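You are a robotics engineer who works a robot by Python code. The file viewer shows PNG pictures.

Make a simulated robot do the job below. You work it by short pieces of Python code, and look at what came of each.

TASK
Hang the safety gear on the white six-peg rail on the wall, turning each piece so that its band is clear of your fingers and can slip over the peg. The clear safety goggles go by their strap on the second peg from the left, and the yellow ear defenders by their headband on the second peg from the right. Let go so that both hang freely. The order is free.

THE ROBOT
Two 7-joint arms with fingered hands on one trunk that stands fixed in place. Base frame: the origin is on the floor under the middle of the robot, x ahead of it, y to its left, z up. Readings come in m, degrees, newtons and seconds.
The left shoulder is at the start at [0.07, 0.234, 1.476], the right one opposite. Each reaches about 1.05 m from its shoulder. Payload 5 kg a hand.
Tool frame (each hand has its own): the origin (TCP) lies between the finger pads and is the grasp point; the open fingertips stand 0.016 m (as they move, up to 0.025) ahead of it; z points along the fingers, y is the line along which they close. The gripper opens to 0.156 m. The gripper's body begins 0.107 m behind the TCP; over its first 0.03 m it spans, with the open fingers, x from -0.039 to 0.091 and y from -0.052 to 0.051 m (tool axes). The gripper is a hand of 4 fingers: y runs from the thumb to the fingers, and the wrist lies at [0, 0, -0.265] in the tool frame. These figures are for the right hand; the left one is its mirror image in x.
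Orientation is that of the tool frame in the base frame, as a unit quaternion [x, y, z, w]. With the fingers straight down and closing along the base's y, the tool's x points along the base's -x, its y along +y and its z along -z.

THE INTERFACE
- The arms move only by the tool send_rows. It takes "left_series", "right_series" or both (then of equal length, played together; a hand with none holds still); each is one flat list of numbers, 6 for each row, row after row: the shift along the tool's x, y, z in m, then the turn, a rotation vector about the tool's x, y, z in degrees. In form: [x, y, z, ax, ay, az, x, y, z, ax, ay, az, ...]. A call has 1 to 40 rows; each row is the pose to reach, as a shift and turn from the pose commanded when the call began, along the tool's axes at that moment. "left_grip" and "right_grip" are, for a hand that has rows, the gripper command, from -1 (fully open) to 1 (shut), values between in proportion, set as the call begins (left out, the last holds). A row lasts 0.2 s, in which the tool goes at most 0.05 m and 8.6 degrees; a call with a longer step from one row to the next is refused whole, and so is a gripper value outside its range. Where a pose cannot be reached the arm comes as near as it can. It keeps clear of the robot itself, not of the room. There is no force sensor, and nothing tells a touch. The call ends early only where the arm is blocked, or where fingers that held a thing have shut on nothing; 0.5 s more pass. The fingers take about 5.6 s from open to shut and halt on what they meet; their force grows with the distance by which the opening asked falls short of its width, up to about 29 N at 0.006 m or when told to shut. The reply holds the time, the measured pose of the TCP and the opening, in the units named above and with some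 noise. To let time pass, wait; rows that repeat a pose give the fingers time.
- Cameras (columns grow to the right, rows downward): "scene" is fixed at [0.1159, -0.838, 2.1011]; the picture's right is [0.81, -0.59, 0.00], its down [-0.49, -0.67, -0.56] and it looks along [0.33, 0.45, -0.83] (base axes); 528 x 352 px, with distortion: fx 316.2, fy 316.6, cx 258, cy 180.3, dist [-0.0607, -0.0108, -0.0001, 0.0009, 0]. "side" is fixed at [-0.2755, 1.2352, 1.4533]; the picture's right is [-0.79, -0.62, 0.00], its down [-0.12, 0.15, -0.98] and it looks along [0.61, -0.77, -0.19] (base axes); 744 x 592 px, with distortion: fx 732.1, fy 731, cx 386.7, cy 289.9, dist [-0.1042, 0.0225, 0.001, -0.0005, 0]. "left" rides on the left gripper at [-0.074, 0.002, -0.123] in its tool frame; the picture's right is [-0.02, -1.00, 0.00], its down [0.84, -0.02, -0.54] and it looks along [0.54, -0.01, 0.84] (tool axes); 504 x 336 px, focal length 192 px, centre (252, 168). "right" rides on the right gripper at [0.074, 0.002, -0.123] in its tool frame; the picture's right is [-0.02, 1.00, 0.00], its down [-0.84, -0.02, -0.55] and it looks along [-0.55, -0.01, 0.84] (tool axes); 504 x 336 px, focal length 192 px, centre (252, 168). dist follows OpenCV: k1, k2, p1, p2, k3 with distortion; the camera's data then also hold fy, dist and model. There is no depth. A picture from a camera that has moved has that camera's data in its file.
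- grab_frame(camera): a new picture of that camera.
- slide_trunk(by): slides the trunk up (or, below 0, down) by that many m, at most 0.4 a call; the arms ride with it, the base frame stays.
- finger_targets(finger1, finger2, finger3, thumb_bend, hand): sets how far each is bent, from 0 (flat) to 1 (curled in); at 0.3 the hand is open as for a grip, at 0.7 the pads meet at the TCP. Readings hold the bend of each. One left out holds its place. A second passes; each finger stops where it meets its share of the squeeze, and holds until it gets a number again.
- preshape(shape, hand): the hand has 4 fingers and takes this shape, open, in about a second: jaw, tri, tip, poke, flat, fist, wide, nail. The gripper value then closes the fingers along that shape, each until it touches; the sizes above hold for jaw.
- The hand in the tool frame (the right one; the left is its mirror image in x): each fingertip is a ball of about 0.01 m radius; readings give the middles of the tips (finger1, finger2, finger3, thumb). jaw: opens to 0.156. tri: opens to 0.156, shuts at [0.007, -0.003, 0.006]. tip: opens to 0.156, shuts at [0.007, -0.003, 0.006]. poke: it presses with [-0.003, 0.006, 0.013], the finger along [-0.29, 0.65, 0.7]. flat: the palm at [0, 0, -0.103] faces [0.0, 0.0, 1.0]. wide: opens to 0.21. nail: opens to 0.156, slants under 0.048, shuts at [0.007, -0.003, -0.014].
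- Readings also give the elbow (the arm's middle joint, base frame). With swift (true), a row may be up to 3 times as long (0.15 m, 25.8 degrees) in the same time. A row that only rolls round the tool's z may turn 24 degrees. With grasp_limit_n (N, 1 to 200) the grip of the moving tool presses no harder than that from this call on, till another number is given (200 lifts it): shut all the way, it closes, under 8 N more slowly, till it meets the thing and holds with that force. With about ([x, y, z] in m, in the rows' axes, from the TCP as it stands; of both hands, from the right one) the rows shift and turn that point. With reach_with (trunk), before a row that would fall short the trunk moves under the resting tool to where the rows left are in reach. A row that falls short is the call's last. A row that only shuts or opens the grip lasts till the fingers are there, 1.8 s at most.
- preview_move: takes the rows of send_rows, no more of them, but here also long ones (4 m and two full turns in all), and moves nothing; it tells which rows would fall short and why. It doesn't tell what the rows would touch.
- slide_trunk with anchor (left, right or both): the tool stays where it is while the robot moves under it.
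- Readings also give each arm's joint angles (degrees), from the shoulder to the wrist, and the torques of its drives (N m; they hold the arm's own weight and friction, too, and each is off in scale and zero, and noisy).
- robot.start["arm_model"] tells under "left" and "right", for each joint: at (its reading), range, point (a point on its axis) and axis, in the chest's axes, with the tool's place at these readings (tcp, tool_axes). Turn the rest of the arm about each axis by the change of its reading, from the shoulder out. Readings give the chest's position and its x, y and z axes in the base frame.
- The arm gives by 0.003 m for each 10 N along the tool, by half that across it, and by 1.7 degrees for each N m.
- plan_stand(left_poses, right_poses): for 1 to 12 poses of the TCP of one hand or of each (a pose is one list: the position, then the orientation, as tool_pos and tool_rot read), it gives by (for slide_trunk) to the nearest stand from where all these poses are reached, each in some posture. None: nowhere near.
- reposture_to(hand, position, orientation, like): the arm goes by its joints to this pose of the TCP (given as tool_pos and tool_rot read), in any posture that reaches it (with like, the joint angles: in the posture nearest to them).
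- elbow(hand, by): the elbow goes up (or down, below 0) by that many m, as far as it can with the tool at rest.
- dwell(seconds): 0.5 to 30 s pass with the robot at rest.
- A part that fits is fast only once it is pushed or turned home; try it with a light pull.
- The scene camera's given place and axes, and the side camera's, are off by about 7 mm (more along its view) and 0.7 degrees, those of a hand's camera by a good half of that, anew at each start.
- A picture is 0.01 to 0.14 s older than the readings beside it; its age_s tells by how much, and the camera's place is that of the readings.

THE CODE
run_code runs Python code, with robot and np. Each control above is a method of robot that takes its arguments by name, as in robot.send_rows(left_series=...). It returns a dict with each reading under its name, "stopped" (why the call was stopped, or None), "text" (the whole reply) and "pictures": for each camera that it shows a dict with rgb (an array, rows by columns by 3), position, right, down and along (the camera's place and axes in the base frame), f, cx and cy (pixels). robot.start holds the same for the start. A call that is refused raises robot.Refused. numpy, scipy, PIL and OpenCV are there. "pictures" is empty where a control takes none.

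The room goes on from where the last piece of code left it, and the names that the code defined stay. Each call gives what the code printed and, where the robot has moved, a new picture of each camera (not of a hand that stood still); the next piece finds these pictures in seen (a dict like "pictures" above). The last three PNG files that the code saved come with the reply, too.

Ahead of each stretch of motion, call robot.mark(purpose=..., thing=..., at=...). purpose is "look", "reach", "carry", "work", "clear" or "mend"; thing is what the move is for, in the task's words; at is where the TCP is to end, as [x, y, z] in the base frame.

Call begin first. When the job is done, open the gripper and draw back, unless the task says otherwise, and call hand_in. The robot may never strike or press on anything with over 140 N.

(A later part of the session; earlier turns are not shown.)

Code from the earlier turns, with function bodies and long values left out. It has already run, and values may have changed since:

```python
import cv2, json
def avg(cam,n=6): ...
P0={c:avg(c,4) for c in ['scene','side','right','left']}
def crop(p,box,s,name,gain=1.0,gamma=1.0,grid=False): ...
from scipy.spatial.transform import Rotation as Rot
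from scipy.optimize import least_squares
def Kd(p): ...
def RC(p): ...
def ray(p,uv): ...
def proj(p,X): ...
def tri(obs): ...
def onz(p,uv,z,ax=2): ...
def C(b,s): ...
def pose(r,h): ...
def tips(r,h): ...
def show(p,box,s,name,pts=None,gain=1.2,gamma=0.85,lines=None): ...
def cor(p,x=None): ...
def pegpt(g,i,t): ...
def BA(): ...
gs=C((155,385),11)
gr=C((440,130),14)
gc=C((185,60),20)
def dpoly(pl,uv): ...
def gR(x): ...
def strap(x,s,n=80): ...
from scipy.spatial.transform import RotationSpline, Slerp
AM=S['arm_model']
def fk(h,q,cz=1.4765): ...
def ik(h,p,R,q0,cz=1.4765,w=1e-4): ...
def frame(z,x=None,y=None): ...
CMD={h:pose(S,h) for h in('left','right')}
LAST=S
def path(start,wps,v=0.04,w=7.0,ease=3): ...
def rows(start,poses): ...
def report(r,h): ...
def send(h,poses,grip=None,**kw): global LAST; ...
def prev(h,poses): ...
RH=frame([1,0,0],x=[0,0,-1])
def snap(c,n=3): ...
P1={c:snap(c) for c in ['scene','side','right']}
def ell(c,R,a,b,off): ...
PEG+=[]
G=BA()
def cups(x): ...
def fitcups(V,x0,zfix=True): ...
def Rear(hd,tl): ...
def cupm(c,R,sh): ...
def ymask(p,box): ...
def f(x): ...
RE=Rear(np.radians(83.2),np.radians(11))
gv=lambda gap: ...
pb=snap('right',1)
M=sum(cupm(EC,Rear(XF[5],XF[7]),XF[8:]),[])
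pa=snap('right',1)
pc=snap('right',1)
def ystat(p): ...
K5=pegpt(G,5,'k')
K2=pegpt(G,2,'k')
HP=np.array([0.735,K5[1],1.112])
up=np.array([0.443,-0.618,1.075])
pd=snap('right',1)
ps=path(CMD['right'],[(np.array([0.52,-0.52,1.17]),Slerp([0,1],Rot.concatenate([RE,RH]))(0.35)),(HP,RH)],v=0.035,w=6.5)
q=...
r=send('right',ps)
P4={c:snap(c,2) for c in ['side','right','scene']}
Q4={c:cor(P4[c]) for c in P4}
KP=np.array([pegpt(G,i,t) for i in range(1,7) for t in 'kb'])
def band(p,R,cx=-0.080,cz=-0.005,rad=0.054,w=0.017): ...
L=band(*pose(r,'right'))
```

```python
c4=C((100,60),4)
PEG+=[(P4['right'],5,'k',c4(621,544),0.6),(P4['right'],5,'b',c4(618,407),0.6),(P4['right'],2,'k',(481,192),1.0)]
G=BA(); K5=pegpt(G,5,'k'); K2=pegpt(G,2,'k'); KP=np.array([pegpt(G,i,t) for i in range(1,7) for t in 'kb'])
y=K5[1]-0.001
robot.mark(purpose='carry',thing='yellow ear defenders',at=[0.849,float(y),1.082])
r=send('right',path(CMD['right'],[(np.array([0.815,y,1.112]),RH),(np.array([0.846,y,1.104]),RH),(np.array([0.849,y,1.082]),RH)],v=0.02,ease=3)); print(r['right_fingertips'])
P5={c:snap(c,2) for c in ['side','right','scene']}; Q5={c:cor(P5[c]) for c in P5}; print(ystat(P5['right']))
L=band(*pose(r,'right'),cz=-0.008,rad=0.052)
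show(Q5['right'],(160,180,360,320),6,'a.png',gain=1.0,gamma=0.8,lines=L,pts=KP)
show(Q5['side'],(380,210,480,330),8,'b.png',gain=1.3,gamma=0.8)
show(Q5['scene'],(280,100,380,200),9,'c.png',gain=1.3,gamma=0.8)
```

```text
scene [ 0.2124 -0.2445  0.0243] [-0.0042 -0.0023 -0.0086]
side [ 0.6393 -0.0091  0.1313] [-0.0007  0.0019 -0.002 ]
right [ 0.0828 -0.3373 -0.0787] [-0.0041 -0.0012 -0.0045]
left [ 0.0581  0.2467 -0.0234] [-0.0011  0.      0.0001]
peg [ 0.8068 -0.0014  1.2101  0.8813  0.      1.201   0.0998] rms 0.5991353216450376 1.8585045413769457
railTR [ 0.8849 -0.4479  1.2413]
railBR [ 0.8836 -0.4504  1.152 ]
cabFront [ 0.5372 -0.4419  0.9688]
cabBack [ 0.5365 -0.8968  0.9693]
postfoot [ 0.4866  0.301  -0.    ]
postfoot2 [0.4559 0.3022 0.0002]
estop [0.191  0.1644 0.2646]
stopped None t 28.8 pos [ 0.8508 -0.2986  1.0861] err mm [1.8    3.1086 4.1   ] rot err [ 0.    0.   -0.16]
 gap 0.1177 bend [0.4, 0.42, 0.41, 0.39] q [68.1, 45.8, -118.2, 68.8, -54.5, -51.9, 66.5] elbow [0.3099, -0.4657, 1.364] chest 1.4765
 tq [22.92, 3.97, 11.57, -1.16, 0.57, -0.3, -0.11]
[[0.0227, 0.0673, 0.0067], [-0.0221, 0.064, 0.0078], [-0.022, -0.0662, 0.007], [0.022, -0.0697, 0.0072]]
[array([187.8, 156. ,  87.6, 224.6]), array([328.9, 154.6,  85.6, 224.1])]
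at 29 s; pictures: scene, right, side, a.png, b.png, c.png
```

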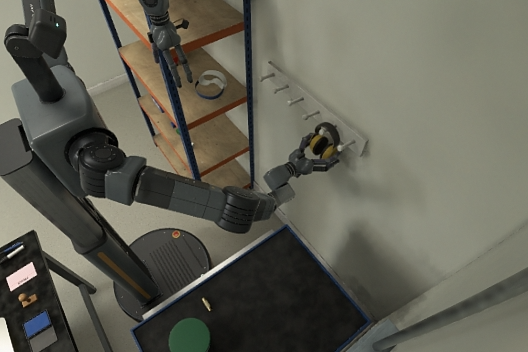

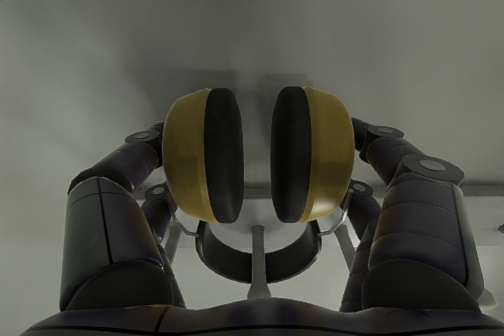

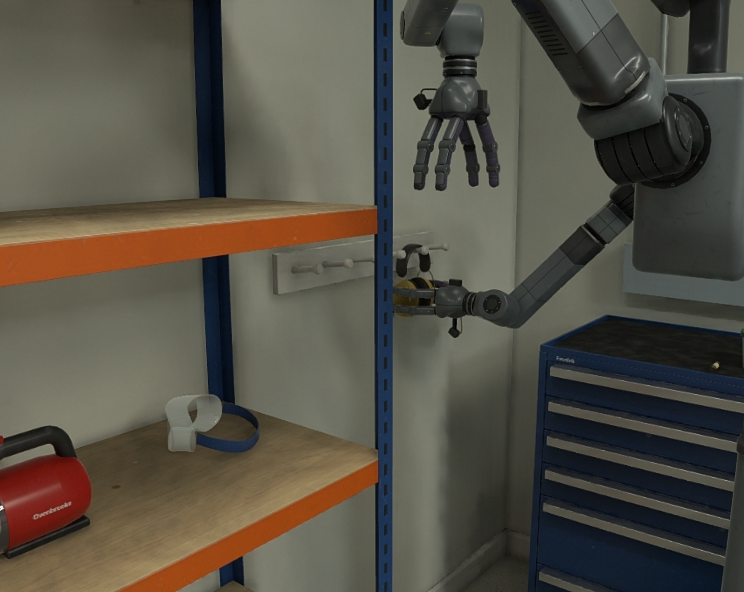

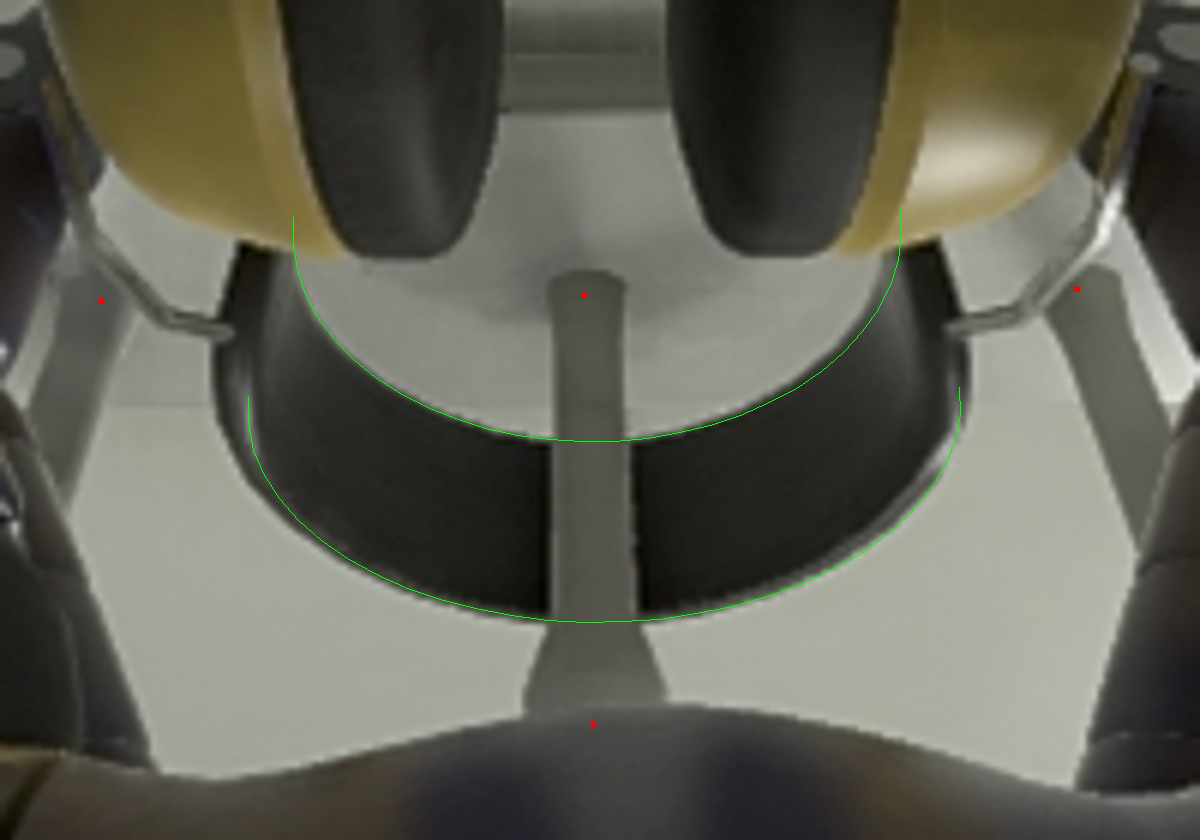

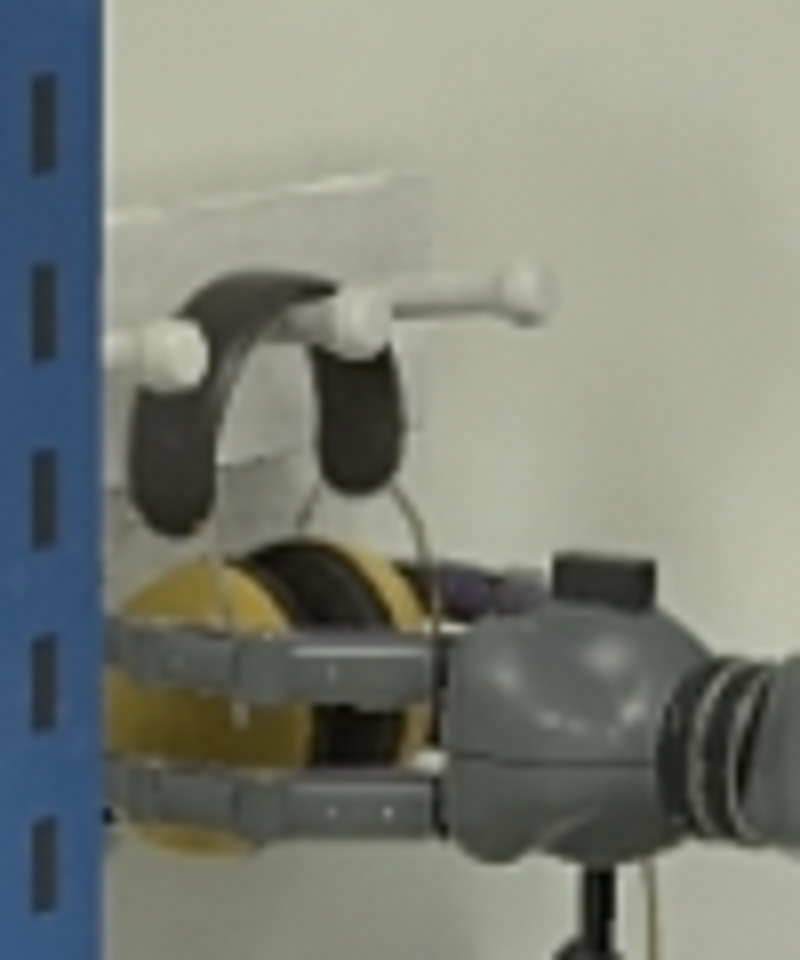

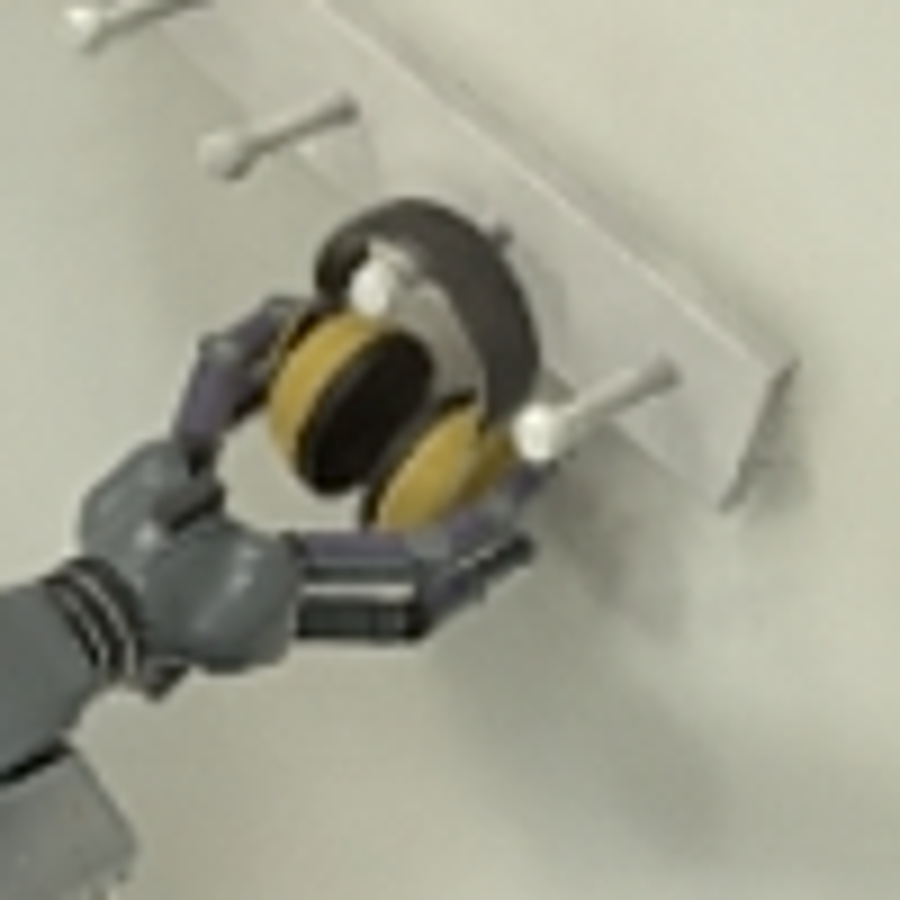

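```python
robot.mark(purpose='clear',thing='yellow ear defenders',at=[0.72,float(y),1.085])
r=send('right',[CMD['right']],grip=-1.0); print(r['right_fingertips'])
P6={c:snap(c,1) for c in ['side','right','scene']}; Q6={c:cor(P6[c]) for c in P6}
show(Q6['side'],(380,210,480,330),8,'b.png',gain=1.3,gamma=0.8)
```

```text
stopped None t 30.2 pos [ 0.8498 -0.3013  1.082 ] err mm [0.8    0.4086 0.    ] rot err [ 0.24  0.16 -0.08]
 gap 0.1562 bend [0.3, 0.3, 0.3, 0.3] q [67.9, 45.7, -118.3, 68.7, -54.6, -52.1, 66.7] elbow [0.3113, -0.4661, 1.3614] chest 1.4764
 tq [27.59, 3.67, 14.85, -1.16, -0.2, -1.37, -0.14]
[[0.0227, 0.0869, 0.0061], [-0.0214, 0.0869, 0.0063], [-0.0223, -0.0882, 0.006], [0.0223, -0.0882, 0.0066]]
at 30 s; pictures: scene, right, side, b.png
```

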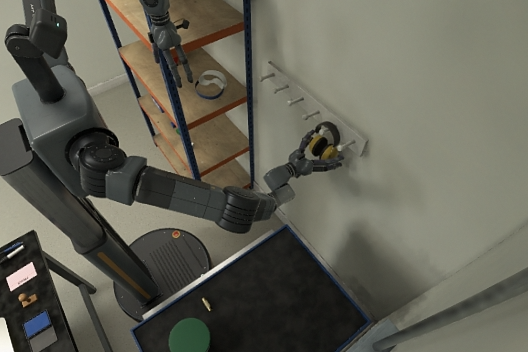

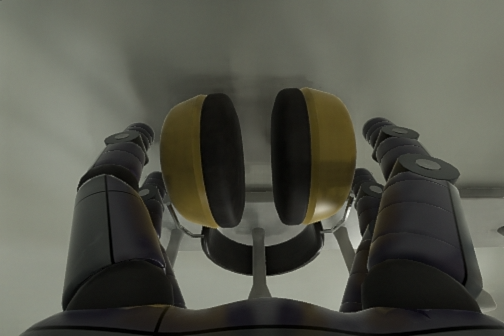

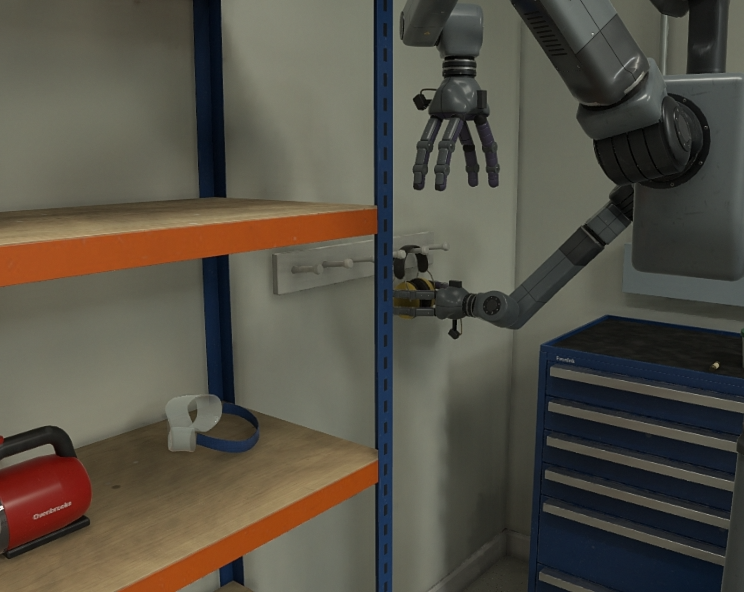

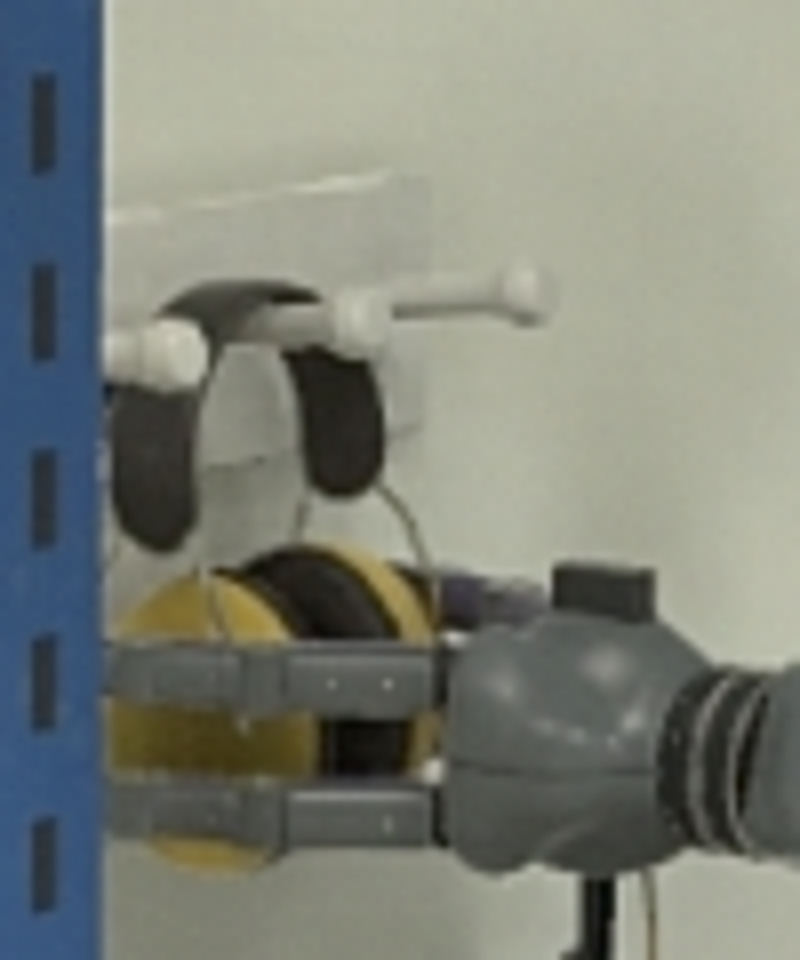

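```python
Q={c:cor(P0[c]) for c in P0}; Q1={c:cor(P1[c]) for c in P1}
def OB(side=(),right=(),scene=()): return [(Q['side'],gs(*u)) for u in side]+[(Q['right'],gr(*u)) for u in right]+[(Q1['scene'],gc(*u)) for u in scene]
GO={'st':OB([(462,530),(600,572),(750,603),(900,613),(1020,597),(1100,520),(1140,440),(1100,340),(1000,262),(880,215),(760,200)],[(180,470),(240,350),(400,245),(600,170),(800,150)],[(245,420),(205,510),(225,600),(300,675),(420,720),(570,720),(690,660)]),
'sb':OB([(455,650),(600,690),(750,730),(900,745),(1030,715),(1130,610),(1000,375),(880,322),(742,310)],[(105,430),(200,290),(400,170),(620,108)],[(240,680),(340,750),(520,790),(660,755),(750,670)]),
'ff':OB([(180,460),(140,380),(112,270),(135,195),(210,140),(330,113),(462,250),(440,380),(185,620),(160,715)],[(300,795),(400,825),(500,835),(650,810),(780,755),(890,695),(300,672),(450,672),(780,465)],[(345,285),(400,235),(470,200),(560,197),(660,215),(740,265),(800,340),(835,440),(385,365),(440,398),(700,405)]),
'fr':OB([(430,465),(405,410),(365,310),(360,230),(410,160),(500,112),(620,100),(700,140),(738,240),(720,360),(640,460),(560,515),(445,600),(425,730)],[(300,700),(400,725),(520,725),(650,700),(780,650),(890,590),(300,570),(420,565),(760,325),(860,318)],[(420,297),(520,292),(620,320),(700,375),(300,480),(380,505),(690,540),(730,580)])}
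# goggle frame: x forward (lens), y left, z up; origin at the middle of the frame's depth
def gmodel(x,n=120):
    th=np.linspace(0,2*np.pi,n); e=2/x[10]
    l=x[6]*np.sign(np.cos(th))*np.abs(np.cos(th))**e; u=x[7]*np.sign(np.sin(th))*np.abs(np.sin(th))**e
    u=u+(u<0)*0.018*np.exp(-(l/0.014)**2)
    t=np.linspace(-1.95,1.95,n)
    return {'ff':np.c_[x[8]/2-x[9]*l*l,l,u],'fr':np.c_[-x[8]/2-x[15]*l*l,l*x[16],u*x[16]],
     'st':np.c_[x[11]-x[12]*np.cos(t),x[13]*np.sin(t),np.full(n,x[14]/2+x[17])],'sb':np.c_[x[11]-x[12]*np.cos(t),x[13]*np.sin(t),np.full(n,-x[14]/2+x[17])]}
def gworld(x): return {k:x[:3]+gR(x).apply(v) for k,v in gmodel(x).items()}
def fg(x):
    W=gworld(x); res=[]
    for k,L in GO.items():
        c={}
        for p,uv in L:
            if id(p) not in c: c[id(p)]=proj(p,W[k])
            res.append(dpoly(c[id(p)],np.array(uv)))
    return res+[x[5]/0.02,(x[10]-3)/1,x[17]/0.003]
r=least_squares(fg,[0.77,0.487,0.985,np.radians(34),-0.2,0,0.075,0.035,0.033,5.5,3,-0.065,0.066,0.079,0.021,5.5,1,0],loss='soft_l1',x_scale=[.01]*3+[.1]*3+[.01,.01,.01,1,1,.01,.01,.01,.01,1,.1,.01]); XG=r.x
print(XG,np.degrees(XG[3:6]),np.sqrt(np.mean(r.fun**2)))
L=list(gworld(XG).values()); print('lowest',[v[:,2].min() for v in L],'highest',[v[:,2].max() for v in L])
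show(Q1['scene'],(185,60,235,110),16,'a.png',gain=1.4,lines=L)
show(Q['right'],(440,130,504,200),12,'b.png',gain=1.2,lines=L)
show(Q['side'],(155,385,270,465),8,'c.png',gain=1.6,gamma=1,lines=L)
```

```text
code23:11: RuntimeWarning: divide by zero encountered in power
  l=x[6]*np.sign(np.cos(th))*np.abs(np.cos(th))**e; u=x[7]*np.sign(np.sin(th))*np.abs(np.sin(th))**e
code23:11: RuntimeWarning: invalid value encountered in multiply
  l=x[6]*np.sign(np.cos(th))*np.abs(np.cos(th))**e; u=x[7]*np.sign(np.sin(th))*np.abs(np.sin(th))**e
[ 0.7868  0.496   0.9838  0.6061 -0.1804 -0.0134  0.0731  0.0381  0.0374  6.1862  3.3422 -0.0837  0.0672  0.0805  0.0211  7.4602  1.1186  0.0079] [ 34.7242 -10.3372  -0.7698] 0.9499153394646755
lowest [np.float64(0.9489086493417006), np.float64(0.9375472566651838), np.float64(0.9748223343632682), np.float64(0.9540427544146812)] highest [np.float64(1.0246653956619993), np.float64(1.0224045484835622), np.float64(0.9923868403547293), np.float64(0.9716072604061424)]
at 30 s; pictures: a.png, b.png, c.png
```

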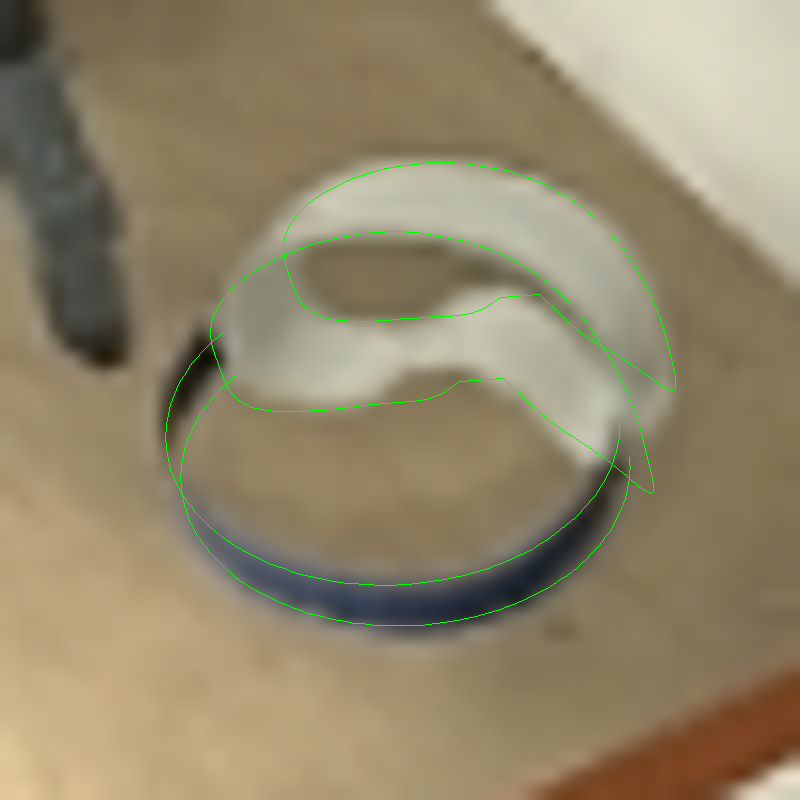

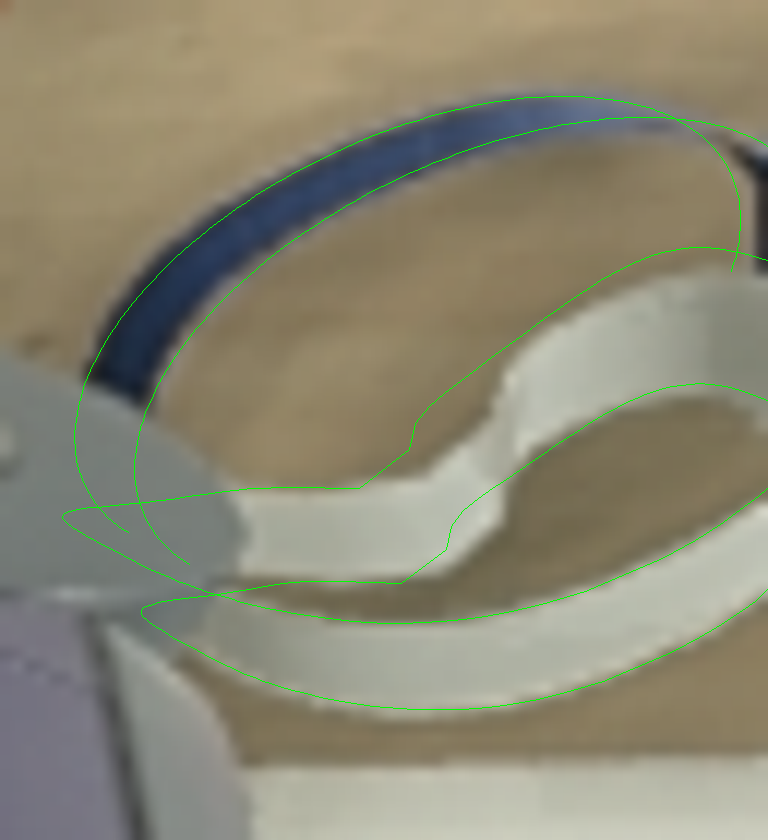

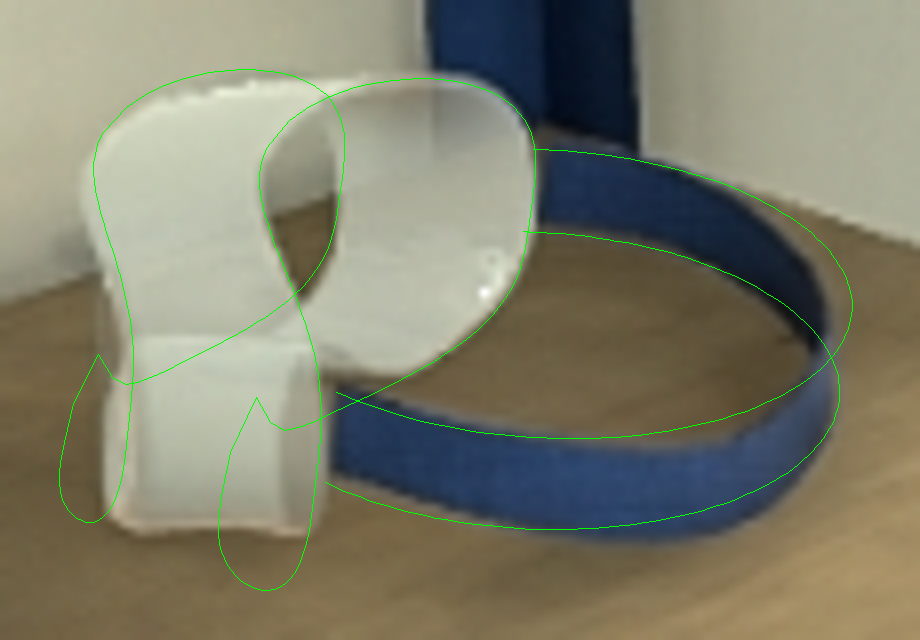

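```python
BOX={'post':([.452,.30,0],[.487,.336,2.0]),'rpost':([.865,.30,0],[.90,.336,2.0]),'s1':([.452,.30,.903],[.9,1.25,.944]),'s2':([.452,.30,1.328],[.9,1.25,1.369]),'s3':([.452,.30,1.753],[.9,1.25,1.794]),
'vac':([.61,.74,.944],[.77,1.1,1.12]),'wall':([.90,-2,0],[1,2,3]),'ear':([.80,-.365,1.02],[.9,-.235,1.22]),'cab':([-.2,-.9,0],[.54,-.41,.97]),'pegs':([.80,-.41,1.19],[.9,.11,1.222])}
def spheres(h,q,cz,gap=0.07):
    p,R,J=fk(h,q,cz); m=AM[h]
    # forearm end: foot of the wrist centre on the axis of joint 5
    q2=np.array(q,float); q2[4]+=180; fe=(J[5]+fk(h,q2,cz)[2][5])/2; lat=(J[5]-fe)/np.linalg.norm(J[5]-fe)
    out=[]
    def seg(n,a,b,r,k=6):
        for t in np.linspace(0,1,k): out.append((n,a+(b-a)*t,r))
    seg('upper',J[1],J[3],0.068); out.append(('elbow',J[3],0.085)); seg('fore',J[3],J[4],0.06,4); seg('fore',J[4],fe,0.048,10); seg('wrist',fe,J[5]+0.01*lat,0.05,3)
    T=lambda v:p+R.apply(v); sx=1 if h=='right' else -1
    seg('hand',J[5],T([0,0,-.16]),0.042,3); out.append(('palm',T([0,0,-.125]),0.062)); out.append(('cam',T([sx*.078,0,-.13]),0.028))
    for a in(1,-1):
        for b in(1,-1):
            out.append(('tip',T([a*.022,b*(gap/2+.01),.006]),0.011)); out.append(('knuckle',T([a*.022,b*min(.075,.05+gap/4),-.05]),0.015))
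    return out
def clear(h,q,cz,gap=0.07,extra=None,skip=()):
    sp=spheres(h,q,cz,gap)
    if extra is not None:
        p,R,_=fk(h,q,cz); sp+=[('obj',v,0.003) for v in p+R.apply(extra)]
    Cc=np.array([s[1] for s in sp]); rr_=np.array([s[2] for s in sp]); res=[]
    for n,(lo,hi) in BOX.items():
        d=np.linalg.norm(np.maximum(0,np.maximum(np.array(lo)-Cc,Cc-np.array(hi))),axis=1)-rr_
        d=np.array([9 if (s[0],n) in skip else x for s,x in zip(sp,d)])
        i=d.argmin(); res.append((round(float(d[i]),3),sp[i][0],n))
    return sorted(res)[:3]
def grasp_local(l0,u0,a,k=6.8):
    s=np.arctan(2*k*l0); n=np.array([np.cos(s),np.sin(s),0]); t=np.array([-np.sin(s),np.cos(s),0]); a=np.radians(a)
    z=-(np.cos(a)*np.array([0,0,1.])+np.sin(a)*t); R=frame(z,y=n)
    return np.array([-k*l0*l0-0.002,l0,u0])-0.006*z,R
GP=np.array([0.785,0.497,0.985]); GR=Rot.from_euler('ZYX',[36,-8,0],degrees=True)
def hangpose(yaw=0,x=0.85,dz=0,strapback=0.149,su=0.005):
    R=Rot.from_euler('z',yaw,degrees=True)*Rot.from_matrix(np.array([[0,0,-1],[0,-1,0],[-1,0,0]]).T)
    return np.array([x,K2[1],1.211+dz])-R.apply([-strapback,0,su]),R
def family(h,p,R,cz,n=60,seed=0):
    rg=np.array(AM[h]['range']); rng=np.random.default_rng(seed); out=[]
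    for i in range(n):
        q,e=ik(h,p,R,rng.uniform(rg[:,0]*.8,rg[:,1]*.8),cz,w=1e-6)
        if e<1e-3: out.append(q)
    return sorted(out,key=lambda q:(np.sign(q[5]),fk(h,q,cz)[2][3][2]))
gl=grasp_local(0.026,0.004,35)
gp,gR_=GP+GR.apply(gl[0]),GR*gl[1]; print(gp,gR_.as_matrix())
hp,hR=hangpose(-10); hp,hR=hp+hR.apply(gl[0]),hR*gl[1]; print(hp,hR.as_matrix())
cz=1.4765
for nm,(p,R) in dict(grasp=(gp,gR_),hang=(hp,hR)).items():
    print(nm)
    for q in family('left',p,R,cz,24):
        el=fk('left',q,cz)[2][3]
        if el[2]<1.4: print(q.round(0),el.round(2),clear('left',q,cz,skip=[('tip','s1'),('knuckle','s1'),('tip','wall')]))
```

```text
[0.7606 0.5154 0.9928] [[-0.6081  0.5594  0.5633]
 [ 0.5128  0.8185 -0.2592]
 [-0.606   0.1312 -0.7846]]
[ 0.8411 -0.0295  1.0697] [[ 0.4308 -0.0579  0.9006]
 [-0.8602 -0.3283  0.3903]
 [ 0.2731 -0.9428 -0.1912]]
grasp
[ 26.  20.  17.  69.  38. -73.  29.] [0.24 0.36 1.2 ] [(0.046, 'wrist', 's2'), (0.059, 'fore', 'post'), (0.085, 'palm', 's1')]
[ 29.  14.  24.  67.  30. -76.  24.] [0.26 0.33 1.2 ] [(0.031, 'fore', 'post'), (0.044, 'wrist', 's2'), (0.085, 'palm', 's1')]
[ 24.  24.  12.  69.  43. -71.  32.] [0.23 0.38 1.2 ] [(0.048, 'wrist', 's2'), (0.076, 'fore', 'post'), (0.085, 'palm', 's1')]
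[ 32.  10.  30.  66.  24. -78.  20.] [0.28 0.31 1.2 ] [(0.012, 'fore', 'post'), (0.042, 'wrist', 's2'), (0.085, 'palm', 's1')]
[ 25.  52. -26.  73.  75. -50.  47.] [0.19 0.5  1.28] [(0.042, 'fore', 's2'), (0.085, 'palm', 's1'), (0.101, 'knuckle', 'wall')]
[ 57.  -4.  72.  59. -17. -78.  -4.] [0.37 0.24 1.3 ] [(-0.06, 'fore', 'post'), (-0.007, 'fore', 's2'), (0.085, 'palm', 's1')]
[ 68.  -4.  89.  56. -32. -74. -12.] [0.4  0.24 1.34] [(-0.06, 'fore', 'post'), (-0.05, 'fore', 's2'), (0.085, 'palm', 's1')]
[  27.   20.   32.   56. -144.   72. -170.] [0.24 0.37 1.2 ] [(0.072, 'wrist', 's2'), (0.074, 'wrist', 'vac'), (0.085, 'palm', 's1')]
[  24.   42.   -5.   52. -108.   58. -160.] [0.21 0.47 1.25] [(0.066, 'wrist', 'vac'), (0.072, 'wrist', 's2'), (0.085, 'palm', 's1')]
[  24.   42.   -5.   52. -107.   57. -160.] [0.21 0.47 1.25] [(0.066, 'wrist', 'vac'), (0.072, 'wrist', 's2'), (0.085, 'palm', 's1')]
[  33.   55.  -39.   52.  -80.   45. -159.] [0.21 0.51 1.31] [(0.064, 'fore', 's2'), (0.065, 'wrist', 'vac'), (0.085, 'palm', 's1')]
[  45.   61.  -66.   53.  -60.   38. -162.] [0.22 0.53 1.35] [(0.043, 'fore', 's2'), (0.067, 'wrist', 'vac'), (0.085, 'palm', 's1')]
[  52.   63.  -78.   54.  -52.   35. -164.] [0.22 0.53 1.36] [(0.034, 'fore', 's2'), (0.069, 'wrist', 'vac'), (0.085, 'palm', 's1')]
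hang
[ 32. -18. -34.  37. -83. -58. -60.] [0.27 0.11 1.21] [(0.026, 'knuckle', 'pegs'), (0.076, 'knuckle', 'wall'), (0.11, 'palm', 'ear')]
[ 30. -21. -24.  37. -94. -55. -61.] [0.26 0.09 1.21] [(0.026, 'knuckle', 'pegs'), (0.076, 'knuckle', 'wall'), (0.11, 'palm', 'ear')]
[ 30. -21. -24.  37. -94. -55. -61.] [0.26 0.09 1.21] [(0.026, 'knuckle', 'pegs'), (0.076, 'knuckle', 'wall'), (0.11, 'palm', 'ear')]
[ 29. -22. -23.  37. -95. -54. -60.] [0.25 0.09 1.21] [(0.026, 'knuckle', 'pegs'), (0.076, 'knuckle', 'wall'), (0.11, 'palm', 'ear')]
[ 29. -22. -22.  37. -95. -54. -60.] [0.25 0.09 1.21] [(0.026, 'knuckle', 'pegs'), (0.076, 'knuckle', 'wall'), (0.11, 'palm', 'ear')]
[ 36. -13. -50.  38. -66. -63. -59.] [0.28 0.13 1.22] [(0.026, 'knuckle', 'pegs'), (0.076, 'knuckle', 'wall'), (0.11, 'palm', 'ear')]
[ 40.  -9. -64.  39. -52. -68. -57.] [0.3  0.15 1.22] [(0.026, 'knuckle', 'pegs'), (0.076, 'knuckle', 'wall'), (0.11, 'palm', 'ear')]
[ 44.  -7. -73.  40. -42. -70. -55.] [0.32 0.16 1.23] [(0.026, 'knuckle', 'pegs'), (0.076, 'knuckle', 'wall'), (0.11, 'elbow', 'post')]
[ 49.  -5. -87.  42. -29. -74. -51.] [0.33 0.17 1.25] [(0.026, 'knuckle', 'pegs'), (0.076, 'knuckle', 'wall'), (0.088, 'elbow', 'post')]
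[  78.  -12. -146.   53.   30.  -76.  -26.] [0.4  0.14 1.38] [(0.026, 'knuckle', 'pegs'), (0.076, 'knuckle', 'wall'), (0.082, 'elbow', 'post')]
[  78.  -12. -146.   53.   30.  -76.  -26.] [0.4  0.14 1.38] [(0.026, 'knuckle', 'pegs'), (0.076, 'knuckle', 'wall'), (0.082, 'elbow', 'post')]
[ 27. -21. -22.  60.  98.  54.  95.] [0.24 0.09 1.2 ] [(0.026, 'knuckle', 'pegs'), (0.076, 'knuckle', 'wall'), (0.11, 'palm', 'ear')]
[ 26. -22. -22.  60.  97.  54.  95.] [0.24 0.09 1.2 ] [(0.026, 'knuckle', 'pegs'), (0.076, 'knuckle', 'wall'), (0.11, 'palm', 'ear')]
[ 26. -22. -21.  60.  97.  54.  95.] [0.24 0.09 1.2 ] [(0.026, 'knuckle', 'pegs'), (0.076, 'knuckle', 'wall'), (0.11, 'palm', 'ear')]
[ 26. -22. -21.  60.  97.  53.  95.] [0.24 0.09 1.2 ] [(0.026, 'knuckle', 'pegs'), (0.076, 'knuckle', 'wall'), (0.11, 'palm', 'ear')]
at 30 s; pictures: none, as the robot has not moved
```

```python
def fkJ(h,q,cz):
    m=AM[h]; R=np.eye(3); t=np.zeros(3); pts=[]; axs=[]
    for i in range(7):
        p=np.array(m['point'][i]); ax=np.array(m['axis'][i]); ax=ax/np.linalg.norm(ax)
        pts.append(R@p+t); axs.append(R@ax)
        Ri=cv2.Rodrigues(ax*np.radians(q[i]-m['at'][i]))[0]
        t=R@(p-Ri@p)+t; R=R@Ri
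    tcp=R@np.array(m['tcp'])+t; axs=np.array(axs)
    J=np.r_[np.cross(axs,tcp-np.array(pts)).T,axs.T]
    return tcp+[0,0,cz],R@np.array(m['tool_axes']).T,J
def track(h,q,poses,cz,lam=0.02):
    q=np.array(q,float); rg=np.array(AM[h]['range']); out=[]
    for p,R in poses:
        Rm=R.as_matrix()
        for it in range(14):
            a,b,J=fkJ(h,q,cz); e=np.r_[p-a,0.3*Rot.from_matrix(Rm@b.T).as_rotvec()]; J[3:]*=0.3
            n=np.linalg.norm(e)
            if n<2e-4: break
            if n>0.015: e*=0.015/n
            for k in range(3):
                dq=np.degrees(J.T@np.linalg.solve(J@J.T+lam**2*np.eye(6),e)); bad=((q+dq<rg[:,0]+2)&(dq<0))|((q+dq>rg[:,1]-2)&(dq>0))
                if not bad.any(): break
                J[:,bad]=0
            q=q+dq
        out.append((q.copy(),n))
    return out
def sim(h,q,poses,cz,step=2,**kw):
    tr=track(h,q,poses,cz)
    for i,((q,e),(p,R)) in enumerate(zip(tr,poses)):
        if i%step==0 or i==len(poses)-1: print(i,p.round(2),q.round(0).astype(int),round(e,3),'el',fk(h,q,cz)[2][3].round(2),clear(h,q,cz,**kw)[:2])
    return tr[-1][0]
gl=grasp_local(0.022,0.004,35); gp,gRot=GP+GR.apply(gl[0]),GR*gl[1]
Rin=GR*grasp_local(0.03,0.004,48)[1]; print(Rin.as_matrix())
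R0=CMD['left'][1]; SL=lambda A,B,t:Slerp([0,1],Rot.concatenate([A,B]))(t)
qL=np.array(LAST['left_joint angles'])
wp=[(np.array([0.33,0.15,1.2]),R0),(np.array([0.29,0.32,1.0]),SL(R0,Rin,0.15)),(np.array([0.36,0.52,1.01]),SL(R0,Rin,0.6)),(np.array([0.52,0.56,1.05]),Rin),(np.array([0.69,0.56,1.055]),Rin),(gp,gRot)]
for cz in(1.4765,1.25):
    print(cz); st=(CMD['left'][0]+[0,0,cz-1.4765],R0)
    w=wp if cz>1.4 else [(np.array([0.33,0.15,1.08]),R0)]+wp[1:]
    q=sim('left',qL,path(st,w),cz,gap=0.1)
```

```text
[[-0.483   0.5197  0.7047]
 [ 0.4149  0.8446 -0.3385]
 [-0.7711  0.1289 -0.6235]]
1.4765
0 [0.43 0.13 1.4 ] [-15 137  34 120 -45  77 -44] 0.0 el [0.17 0.46 1.73] [(0.022, 'fore', 'post'), (0.048, 'fore', 's3')]
2 [0.39 0.13 1.34] [-15 135  31 128 -49  71 -40] 0.0 el [0.16 0.47 1.72] [(0.037, 'fore', 'post'), (0.088, 'knuckle', 's2')]
4 [0.36 0.14 1.27] [-17 134  26 137 -57  63 -35] 0.0 el [0.17 0.48 1.71] [(0.055, 'fore', 'post'), (0.099, 'knuckle', 's2')]
6 [0.33 0.15 1.2 ] [-22 136  20 142 -67  53 -29] 0.0 el [0.19 0.47 1.71] [(0.064, 'fore', 'post'), (0.111, 'wrist', 's2')]
8 [0.31 0.18 1.12] [-38 122  22 142 -90  58 -22] 0.006 el [0.22 0.53 1.61] [(0.056, 'fore', 'post'), (0.067, 'fore', 's2')]
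10 [0.3  0.23 1.06] [ -36  136    4  142 -100   36  -17] 0.002 el [0.24 0.48 1.66] [(0.061, 'fore', 'post'), (0.061, 'fore', 's2')]
12 [0.29 0.29 1.01] [ -37  132   -8  140 -119   30  -13] 0.0 el [0.23 0.5  1.64] [(0.07, 'cam', 'post'), (0.079, 'fore', 's2')]
14 [0.29 0.36 1.  ] [ -27  132  -26  137 -133   18  -13] 0.0 el [0.2  0.5  1.66] [(0.08, 'cam', 'post'), (0.101, 'wrist', 's2')]
16 [0.31 0.44 1.  ] [ -15  129  -43  132 -148    7  -14] 0.0 el [0.15 0.52 1.67] [(0.108, 'tip', 's1'), (0.114, 'wrist', 's2')]
18 [0.35 0.51 1.01] [   1  123  -58  122 -160   -5  -20] 0.0 el [0.09 0.54 1.64] [(0.083, 'tip', 's1'), (0.123, 'wrist', 's2')]
20 [0.41 0.54 1.02] [  14  116  -67  111 -162  -16  -30] 0.0 el [0.05 0.56 1.6 ] [(0.06, 'tip', 's1'), (0.111, 'wrist', 's2')]
22 [0.48 0.56 1.04] [  15  109  -62  101 -162  -25  -35] 0.0 el [0.06 0.58 1.56] [(0.063, 'tip', 's1'), (0.073, 'wrist', 's2')]
24 [0.56 0.56 1.05] [ -13  106  -31   92 -162  -26  -31] 0.0 el [0.12 0.58 1.55] [(0.018, 'fore', 's2'), (0.069, 'tip', 's1')]
26 [0.64 0.56 1.05] [ -47  109    3   81 -162  -27  -25] 0.0 el [0.18 0.56 1.53] [(-0.032, 'fore', 's2'), (0.071, 'tip', 's1')]
28 [0.72 0.55 1.04] [ -63  125    9   69 -147  -30  -26] 0.012 el [0.27 0.52 1.54] [(-0.048, 'fore', 's2'), (0.069, 'tip', 's1')]
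30 [0.76 0.52 1.  ] [ -63  134   10   74 -162  -20   -8] 0.049 el [0.3  0.48 1.56] [(-0.048, 'fore', 's2'), (0.053, 'tip', 's1')]
31 [0.76 0.51 0.99] [ -63  136    9   74 -162  -19   -6] 0.058 el [0.31 0.47 1.57] [(-0.048, 'fore', 's2'), (0.05, 'tip', 's1')]
1.25
0 [0.42 0.13 1.17] [-15 137  35 120 -45  78 -44] 0.0 el [0.16 0.46 1.5 ] [(0.024, 'fore', 'post'), (0.066, 'fore', 's2')]
2 [0.38 0.13 1.13] [-12 133  31 130 -49  74 -39] 0.0 el [0.15 0.48 1.49] [(0.049, 'fore', 'post'), (0.059, 'fore', 's2')]
4 [0.33 0.15 1.07] [ -8 126  23 141 -57  71 -35] 0.0 el [0.13 0.51 1.46] [(0.071, 'fore', 'post'), (0.071, 'fore', 's2')]
6 [0.3  0.22 1.03] [-62  94  70 141 -81  94 -36] 0.033 el [0.13 0.58 1.27] [(0.026, 'wrist', 'post'), (0.033, 'wrist', 's2')]
8 [0.29 0.29 1.  ] [-62  72  67 141 -90  98 -59] 0.049 el [0.   0.58 1.2 ] [(0.019, 'cam', 'post'), (0.055, 'wrist', 's2')]
10 [0.29 0.37 1.  ] [-63  48  74 141 -95  97 -86] 0.033 el [-0.12  0.51  1.15] [(0.066, 'cam', 'post'), (0.108, 'tip', 's1')]
12 [0.32 0.44 1.  ] [ -63   34   77  139  -96   91 -108] 0.0 el [-0.17  0.46  1.12] [(0.107, 'tip', 's1'), (0.12, 'cam', 'post')]
14 [0.35 0.51 1.01] [ -58   34   75  127  -92   84 -126] 0.0 el [-0.16  0.45  1.1 ] [(0.082, 'tip', 's1'), (0.139, 'tip', 'post')]
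16 [0.41 0.54 1.02] [ -51   38   70  117  -87   78 -139] 0.0 el [-0.12  0.47  1.08] [(0.06, 'tip', 's1'), (0.14, 'cam', 's2')]
18 [0.49 0.56 1.05] [ -42   45   62  106  -81   73 -149] 0.0 el [-0.07  0.5   1.07] [(0.063, 'tip', 's1'), (0.113, 'cam', 's2')]
20 [0.56 0.56 1.05] [ -36   56   51   98  -79   66 -148] 0.0 el [-0.01  0.54  1.1 ] [(0.069, 'tip', 's1'), (0.078, 'wrist', 's2')]
22 [0.64 0.56 1.05] [ -27   70   36   87  -72   58 -148] 0.0 el [0.05 0.57 1.15] [(0.053, 'wrist', 's2'), (0.071, 'tip', 's1')]
24 [0.72 0.55 1.04] [ -24   99    6   79  -34   39 -163] 0.0 el [0.12 0.58 1.29] [(0.054, 'wrist', 's2'), (0.061, 'tip', 's1')]
26 [0.76 0.52 1.  ] [ -45  115   13   74  -21   37 -166] 0.0 el [0.2  0.55 1.34] [(0.021, 'tip', 's1'), (0.041, 'fore', 's2')]
27 [0.76 0.51 0.99] [ -48  118   14   72  -20   38 -166] 0.0 el [0.22 0.54 1.34] [(0.012, 'tip', 's1'), (0.034, 'fore', 's2')]
at 30 s; pictures: none, as the robot has not moved
```

```python
cz=1.4765
print('trunk edge',[onz(Q['side'],uv,0.15,1).round(3) for uv in [(633,268),(700,75)]])
def selfc(h,q,cz,gap=0.1,extra=None):
    sp=[s for s in spheres(h,q,cz,gap) if s[0]!='upper']
    if extra is not None:
        p,R,_=fk(h,q,cz); sp+=[('obj',v,0.003) for v in p+R.apply(extra)]
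    Cc=np.array([s[1] for s in sp]); r_=np.array([s[2] for s in sp]); o=[]
    for lo,hi in(([-.15,-.16,cz-.23],[.14,.16,cz+.11]),([-.35,-.1,0],[-.1,.1,1.7])):
        o.append((np.linalg.norm(np.maximum(0,np.maximum(np.array(lo)-Cc,Cc-np.array(hi))),axis=1)-r_).min())
    return round(min(o),3)
def jpath(h,q0,q1,cz,n=16,verbose=False,**kw):
    a=fk(h,q0,cz)[0]; b=fk(h,q1,cz)[0]; cl=[]; dev=0; sink=0; sf=9
    for t in np.linspace(0,1,n)[1:]:
        q=q0+(q1-q0)*t; p,R,J=fk(h,q,cz); c=clear(h,q,cz,**kw); cl.append(c[0]+(round(t,2),))
        s=np.clip((p-a)@(b-a)/((b-a)@(b-a)),0,1); dev=max(dev,np.linalg.norm(a+s*(b-a)-p)); sink=max(sink,min(a[2],b[2])-p[2]); sf=min(sf,selfc(h,q,cz))
        if verbose: print(round(t,2),p.round(2),'el',J[3].round(2),c[:2],selfc(h,q,cz))
    return min(cl),round(dev,3),round(sink,3),sf
for qg0 in([27,20,32,56,-144,72,-170],[24,32,12,54,-125,66,-164],[24,42,-5,52,-108,58,-160]):
    qg,e=ik('left',gp,gRot,np.array(qg0,float),cz); print('grasp q',qg.round(0),e)
    back=path((gp,gRot),[(np.array([0.69,0.56,1.055]),Rin),(np.array([0.52,0.58,1.08]),Rin),(np.array([0.30,0.58,1.10]),Rin)],ease=1)
    for (q,e),(p,R) in list(zip(track('left',qg,back,cz),back))[3::2]:
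        print('  ',p.round(2),q.round(0).astype(int),fk('left',q,cz)[2][3].round(2),clear('left',q,cz)[0],jpath('left',qL,q,cz,gap=0.156))
```

```text
trunk edge [array([0.101, 0.15 , 1.284]), array([0.018, 0.15 , 1.567])]
grasp q [  28.   24.   26.   52. -138.   71. -171.] 0.00014094583174234436
   [0.65 0.57 1.06] [   4   28   37   74 -113   74 -170] [0.12 0.41 1.18] (0.041, 'wrist', 's2') ((-0.062, 'palm', 's2', np.float64(0.8)), np.float64(0.297), 0, np.float64(0.179))
   [0.57 0.58 1.07] [  -8   27   44   84 -107   77 -170] [0.05 0.41 1.17] (0.053, 'wrist', 's2') ((-0.062, 'palm', 's2', np.float64(0.8)), np.float64(0.256), 0, np.float64(0.177))
   [0.49 0.58 1.08] [ -28   31   46   92  -92   70 -170] [-0.04  0.43  1.21] (0.076, 'cam', 's2') ((-0.062, 'palm', 's2', np.float64(0.8)), np.float64(0.199), 0, np.float64(0.192))
   [0.42 0.58 1.09] [ -37   25   54  100  -90   74 -170] [-0.1   0.41  1.22] (0.095, 'cam', 's2') ((-0.053, 'palm', 's2', np.float64(0.8)), np.float64(0.18), 0, np.float64(0.163))
   [0.34 0.58 1.1 ] [ -41   17   62  106  -90   80 -170] [-0.13  0.37  1.22] (0.139, 'cam', 's2') ((-0.062, 'palm', 'post', np.float64(0.4)), np.float64(0.174), 0, np.float64(0.124))
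grasp q [  26.   32.   12.   51. -124.   66. -167.] 2.7532268434413322e-05
   [0.65 0.57 1.06] [   1   32   33   74 -107   71 -169] [0.1  0.43 1.19] (0.041, 'wrist', 's2') ((-0.062, 'palm', 's2', np.float64(0.8)), np.float64(0.281), 0, np.float64(0.195))
   [0.57 0.58 1.07] [ -10   29   42   84 -104   74 -169] [0.04 0.43 1.18] (0.054, 'wrist', 's2') ((-0.062, 'palm', 's2', np.float64(0.8)), np.float64(0.245), 0, np.float64(0.188))
   [0.49 0.58 1.08] [ -28   32   46   92  -91   69 -170] [-0.05  0.44  1.21] (0.076, 'cam', 's2') ((-0.062, 'palm', 's2', np.float64(0.8)), np.float64(0.197), 0, np.float64(0.195))
   [0.42 0.58 1.09] [ -37   25   54  100  -90   74 -170] [-0.1   0.41  1.22] (0.094, 'cam', 's2') ((-0.053, 'palm', 's2', np.float64(0.8)), np.float64(0.18), 0, np.float64(0.163))
   [0.34 0.58 1.1 ] [ -41   18   62  106  -90   80 -170] [-0.13  0.37  1.22] (0.139, 'cam', 's2') ((-0.062, 'palm', 'post', np.float64(0.4)), np.float64(0.174), 0, np.float64(0.124))
grasp q [  26.   41.   -5.   50. -107.   59. -163.] 3.136279799485873e-05
   [0.65 0.57 1.06] [  -7   45   21   73  -89   58 -167] [0.07 0.49 1.23] (0.041, 'wrist', 's2') ((-0.062, 'palm', 's2', np.float64(0.8)), np.float64(0.237), 0, np.float64(0.246))
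   [0.57 0.58 1.07] [ -22   42   33   83  -86   61 -168] [0.   0.48 1.24] (0.054, 'wrist', 's2') ((-0.062, 'palm', 's2', np.float64(0.8)), np.float64(0.205), 0, np.float64(0.238))
   [0.49 0.58 1.08] [ -30   33   45   92  -90   68 -170] [-0.05  0.44  1.22] (0.076, 'cam', 's2') ((-0.062, 'palm', 's2', np.float64(0.8)), np.float64(0.193), 0, np.float64(0.199))
   [0.42 0.58 1.09] [ -37   25   54  100  -90   74 -170] [-0.1   0.41  1.22] (0.093, 'cam', 's2') ((-0.053, 'palm', 's2', np.float64(0.8)), np.float64(0.179), 0, np.float64(0.164))
   [0.34 0.58 1.1 ] [ -41   18   62  106  -90   80 -170] [-0.13  0.37  1.22] (0.138, 'cam', 's2') ((-0.062, 'palm', 'post', np.float64(0.4)), np.float64(0.173), 0, np.float64(0.124))
at 30 s; pictures: none, as the robot has not moved
```

```python
import time
FL=Rot.from_euler('z',180,degrees=True)
gRot=GR*gl[1]*FL; Rin=GR*grasp_local(0.03,0.004,48)[1]*FL
qg,e=ik('left',gp,gRot,np.array([26,32,12,51,-124,66,13.]),cz); print(qg.round(0),e)
back=path((gp,gRot),[(np.array([0.69,0.56,1.055]),Rin),(np.array([0.52,0.58,1.06]),Rin),(np.array([0.30,0.58,1.06]),Rin)],ease=1)
qe=sim('left',qg,back,cz)
t0=time.time(); res=[]
for tilt in(20,48):
  R=GR*grasp_local(0.03,0.004,tilt)[1]*FL
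  for P_ in([0.2,0.5,1.05],[0.3,0.5,1.05],[0.2,0.62,1.08],[0.3,0.62,1.08],[0.3,0.4,1.05],[0.3,0.25,1.1]):
    for qs in([-20,10,50,105,-110,85,5],[-45,25,55,105,-85,70,5],[-55,50,55,105,-65,60,5]):
        q,e=ik('left',np.array(P_),R,np.array(qs,float),cz)
        res.append((jpath('left',qL,q,cz,n=11,gap=0.156),tilt,P_,q.round(0),round(e,3),fk('left',q,cz)[2][3].round(2)))
res.sort(key=lambda r:-r[0][0][0])
for r in res[:12]: print(r)
print(time.time()-t0)
```

```text
[  26.   32.   12.   51. -124.   66.   13.] 8.215745149041863e-07
0 [0.74 0.53 1.02] [  19   33   18   57 -118   66   12] 0.0 el [0.2  0.43 1.21] [(0.039, 'tip', 's1'), (0.061, 'wrist', 's2')]
2 [0.68 0.56 1.06] [   7   32   29   68 -109   68   10] 0.0 el [0.13 0.43 1.19] [(0.05, 'wrist', 's2'), (0.074, 'tip', 's1')]
4 [0.61 0.57 1.06] [  -5   31   37   78 -105   72   10] 0.0 el [0.07 0.43 1.18] [(0.05, 'wrist', 's2'), (0.069, 'knuckle', 'vac')]
6 [0.53 0.58 1.06] [ -16   27   45   86 -102   74    8] 0.0 el [0.01 0.41 1.18] [(0.079, 'tip', 's1'), (0.09, 'wrist', 's2')]
8 [0.45 0.58 1.06] [-25  22  52  93 -98  77   5] 0.0 el [-0.04  0.39  1.18] [(0.083, 'tip', 's1'), (0.146, 'palm', 's2')]
10 [0.38 0.58 1.06] [-32  16  59  98 -94  81   0] 0.0 el [-0.09  0.36  1.19] [(0.105, 'tip', 's1'), (0.188, 'palm', 's2')]
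12 [0.3  0.58 1.06] [-38  10  65 100 -90  85  -6] 0.0 el [-0.13  0.32  1.2 ] [(0.158, 'tip', 's1'), (0.239, 'knuckle', 's2')]
(((-0.046, 'palm', 'post', np.float64(0.3)), np.float64(0.21), 0, np.float64(0.101)), 48, [0.2, 0.62, 1.08], array([-54.,  13.,  68.,  95., -75.,  84., -15.]), np.float64(0.0), array([-0.19,  0.34,  1.27]))
(((-0.047, 'palm', 'post', np.float64(0.4)), np.float64(0.186), 0, np.float64(0.131)), 48, [0.2, 0.62, 1.08], array([-65.,  17.,  62.,  96., -63.,  75., -18.]), np.float64(0.0), array([-0.22,  0.36,  1.32]))
(((-0.049, 'wrist', 'post', np.float64(0.2)), np.float64(0.108), 0, np.float64(-0.02)), 20, [0.3, 0.4, 1.05], array([ -45.,   -7.,   51.,  140., -131.,   87.,   21.]), np.float64(0.0), array([-0.16,  0.21,  1.21]))
(((-0.05, 'wrist', 'post', np.float64(0.3)), np.float64(0.085), 0, np.float64(0.093)), 20, [0.3, 0.4, 1.05], array([ -61.,   11.,   48.,  139., -121.,   71.,   35.]), np.float64(0.0), array([-0.22,  0.32,  1.29]))
(((-0.05, 'wrist', 'post', np.float64(0.3)), np.float64(0.084), 0, np.float64(0.12)), 20, [0.3, 0.4, 1.05], array([ -65.,   16.,   48.,  138., -118.,   67.,   38.]), np.float64(0.0), array([-0.22,  0.35,  1.32]))
(((-0.05, 'wrist', 'post', np.float64(0.4)), np.float64(0.043), 0, np.float64(0.149)), 20, [0.3, 0.25, 1.1], array([ -65.,   48.,   39.,  143., -119.,   65.,   73.]), np.float64(0.071), array([-0.12,  0.51,  1.36]))
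(((-0.05, 'wrist', 'post', np.float64(0.4)), np.float64(0.043), 0, np.float64(0.149)), 20, [0.3, 0.25, 1.1], array([ -65.,   48.,   39.,  143., -119.,   65.,   73.]), np.float64(0.071), array([-0.12,  0.51,  1.36]))
(((-0.05, 'wrist', 'post', np.float64(0.4)), np.float64(0.043), 0, np.float64(0.149)), 20, [0.3, 0.25, 1.1], array([ -65.,   48.,   39.,  143., -119.,   65.,   74.]), np.float64(0.071), array([-0.12,  0.51,  1.36]))
(((-0.05, 'palm', 'post', np.float64(0.3)), np.float64(0.203), 0, np.float64(0.018)), 48, [0.3, 0.5, 1.05], array([ -34.,   -5.,   65.,  112., -100.,   88.,   -6.]), np.float64(0.0), array([-0.12,  0.24,  1.18]))
(((-0.05, 'wrist', 'post', np.float64(0.3)), np.float64(0.199), 0, np.float64(0.138)), 48, [0.3, 0.62, 1.08], array([-48.,  20.,  62.,  95., -78.,  78.,  -6.]), np.float64(0.0), array([-0.16,  0.38,  1.25]))
(((-0.05, 'wrist', 'post', np.float64(0.2)), np.float64(0.044), 0, np.float64(-0.066)), 48, [0.3, 0.25, 1.1], array([ -65.,  -22.,   34.,  143., -104.,   65.,   -3.]), np.float64(0.02), array([-0.22,  0.12,  1.31]))
(((-0.05, 'wrist', 'post', np.float64(0.2)), np.float64(0.044), 0, np.float64(-0.066)), 48, [0.3, 0.25, 1.1], array([ -65.,  -22.,   34.,  143., -104.,   65.,   -3.]), np.float64(0.02), array([-0.22,  0.12,  1.31]))
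1.1115062236785889
at 30 s; pictures: none, as the robot has not moved
```

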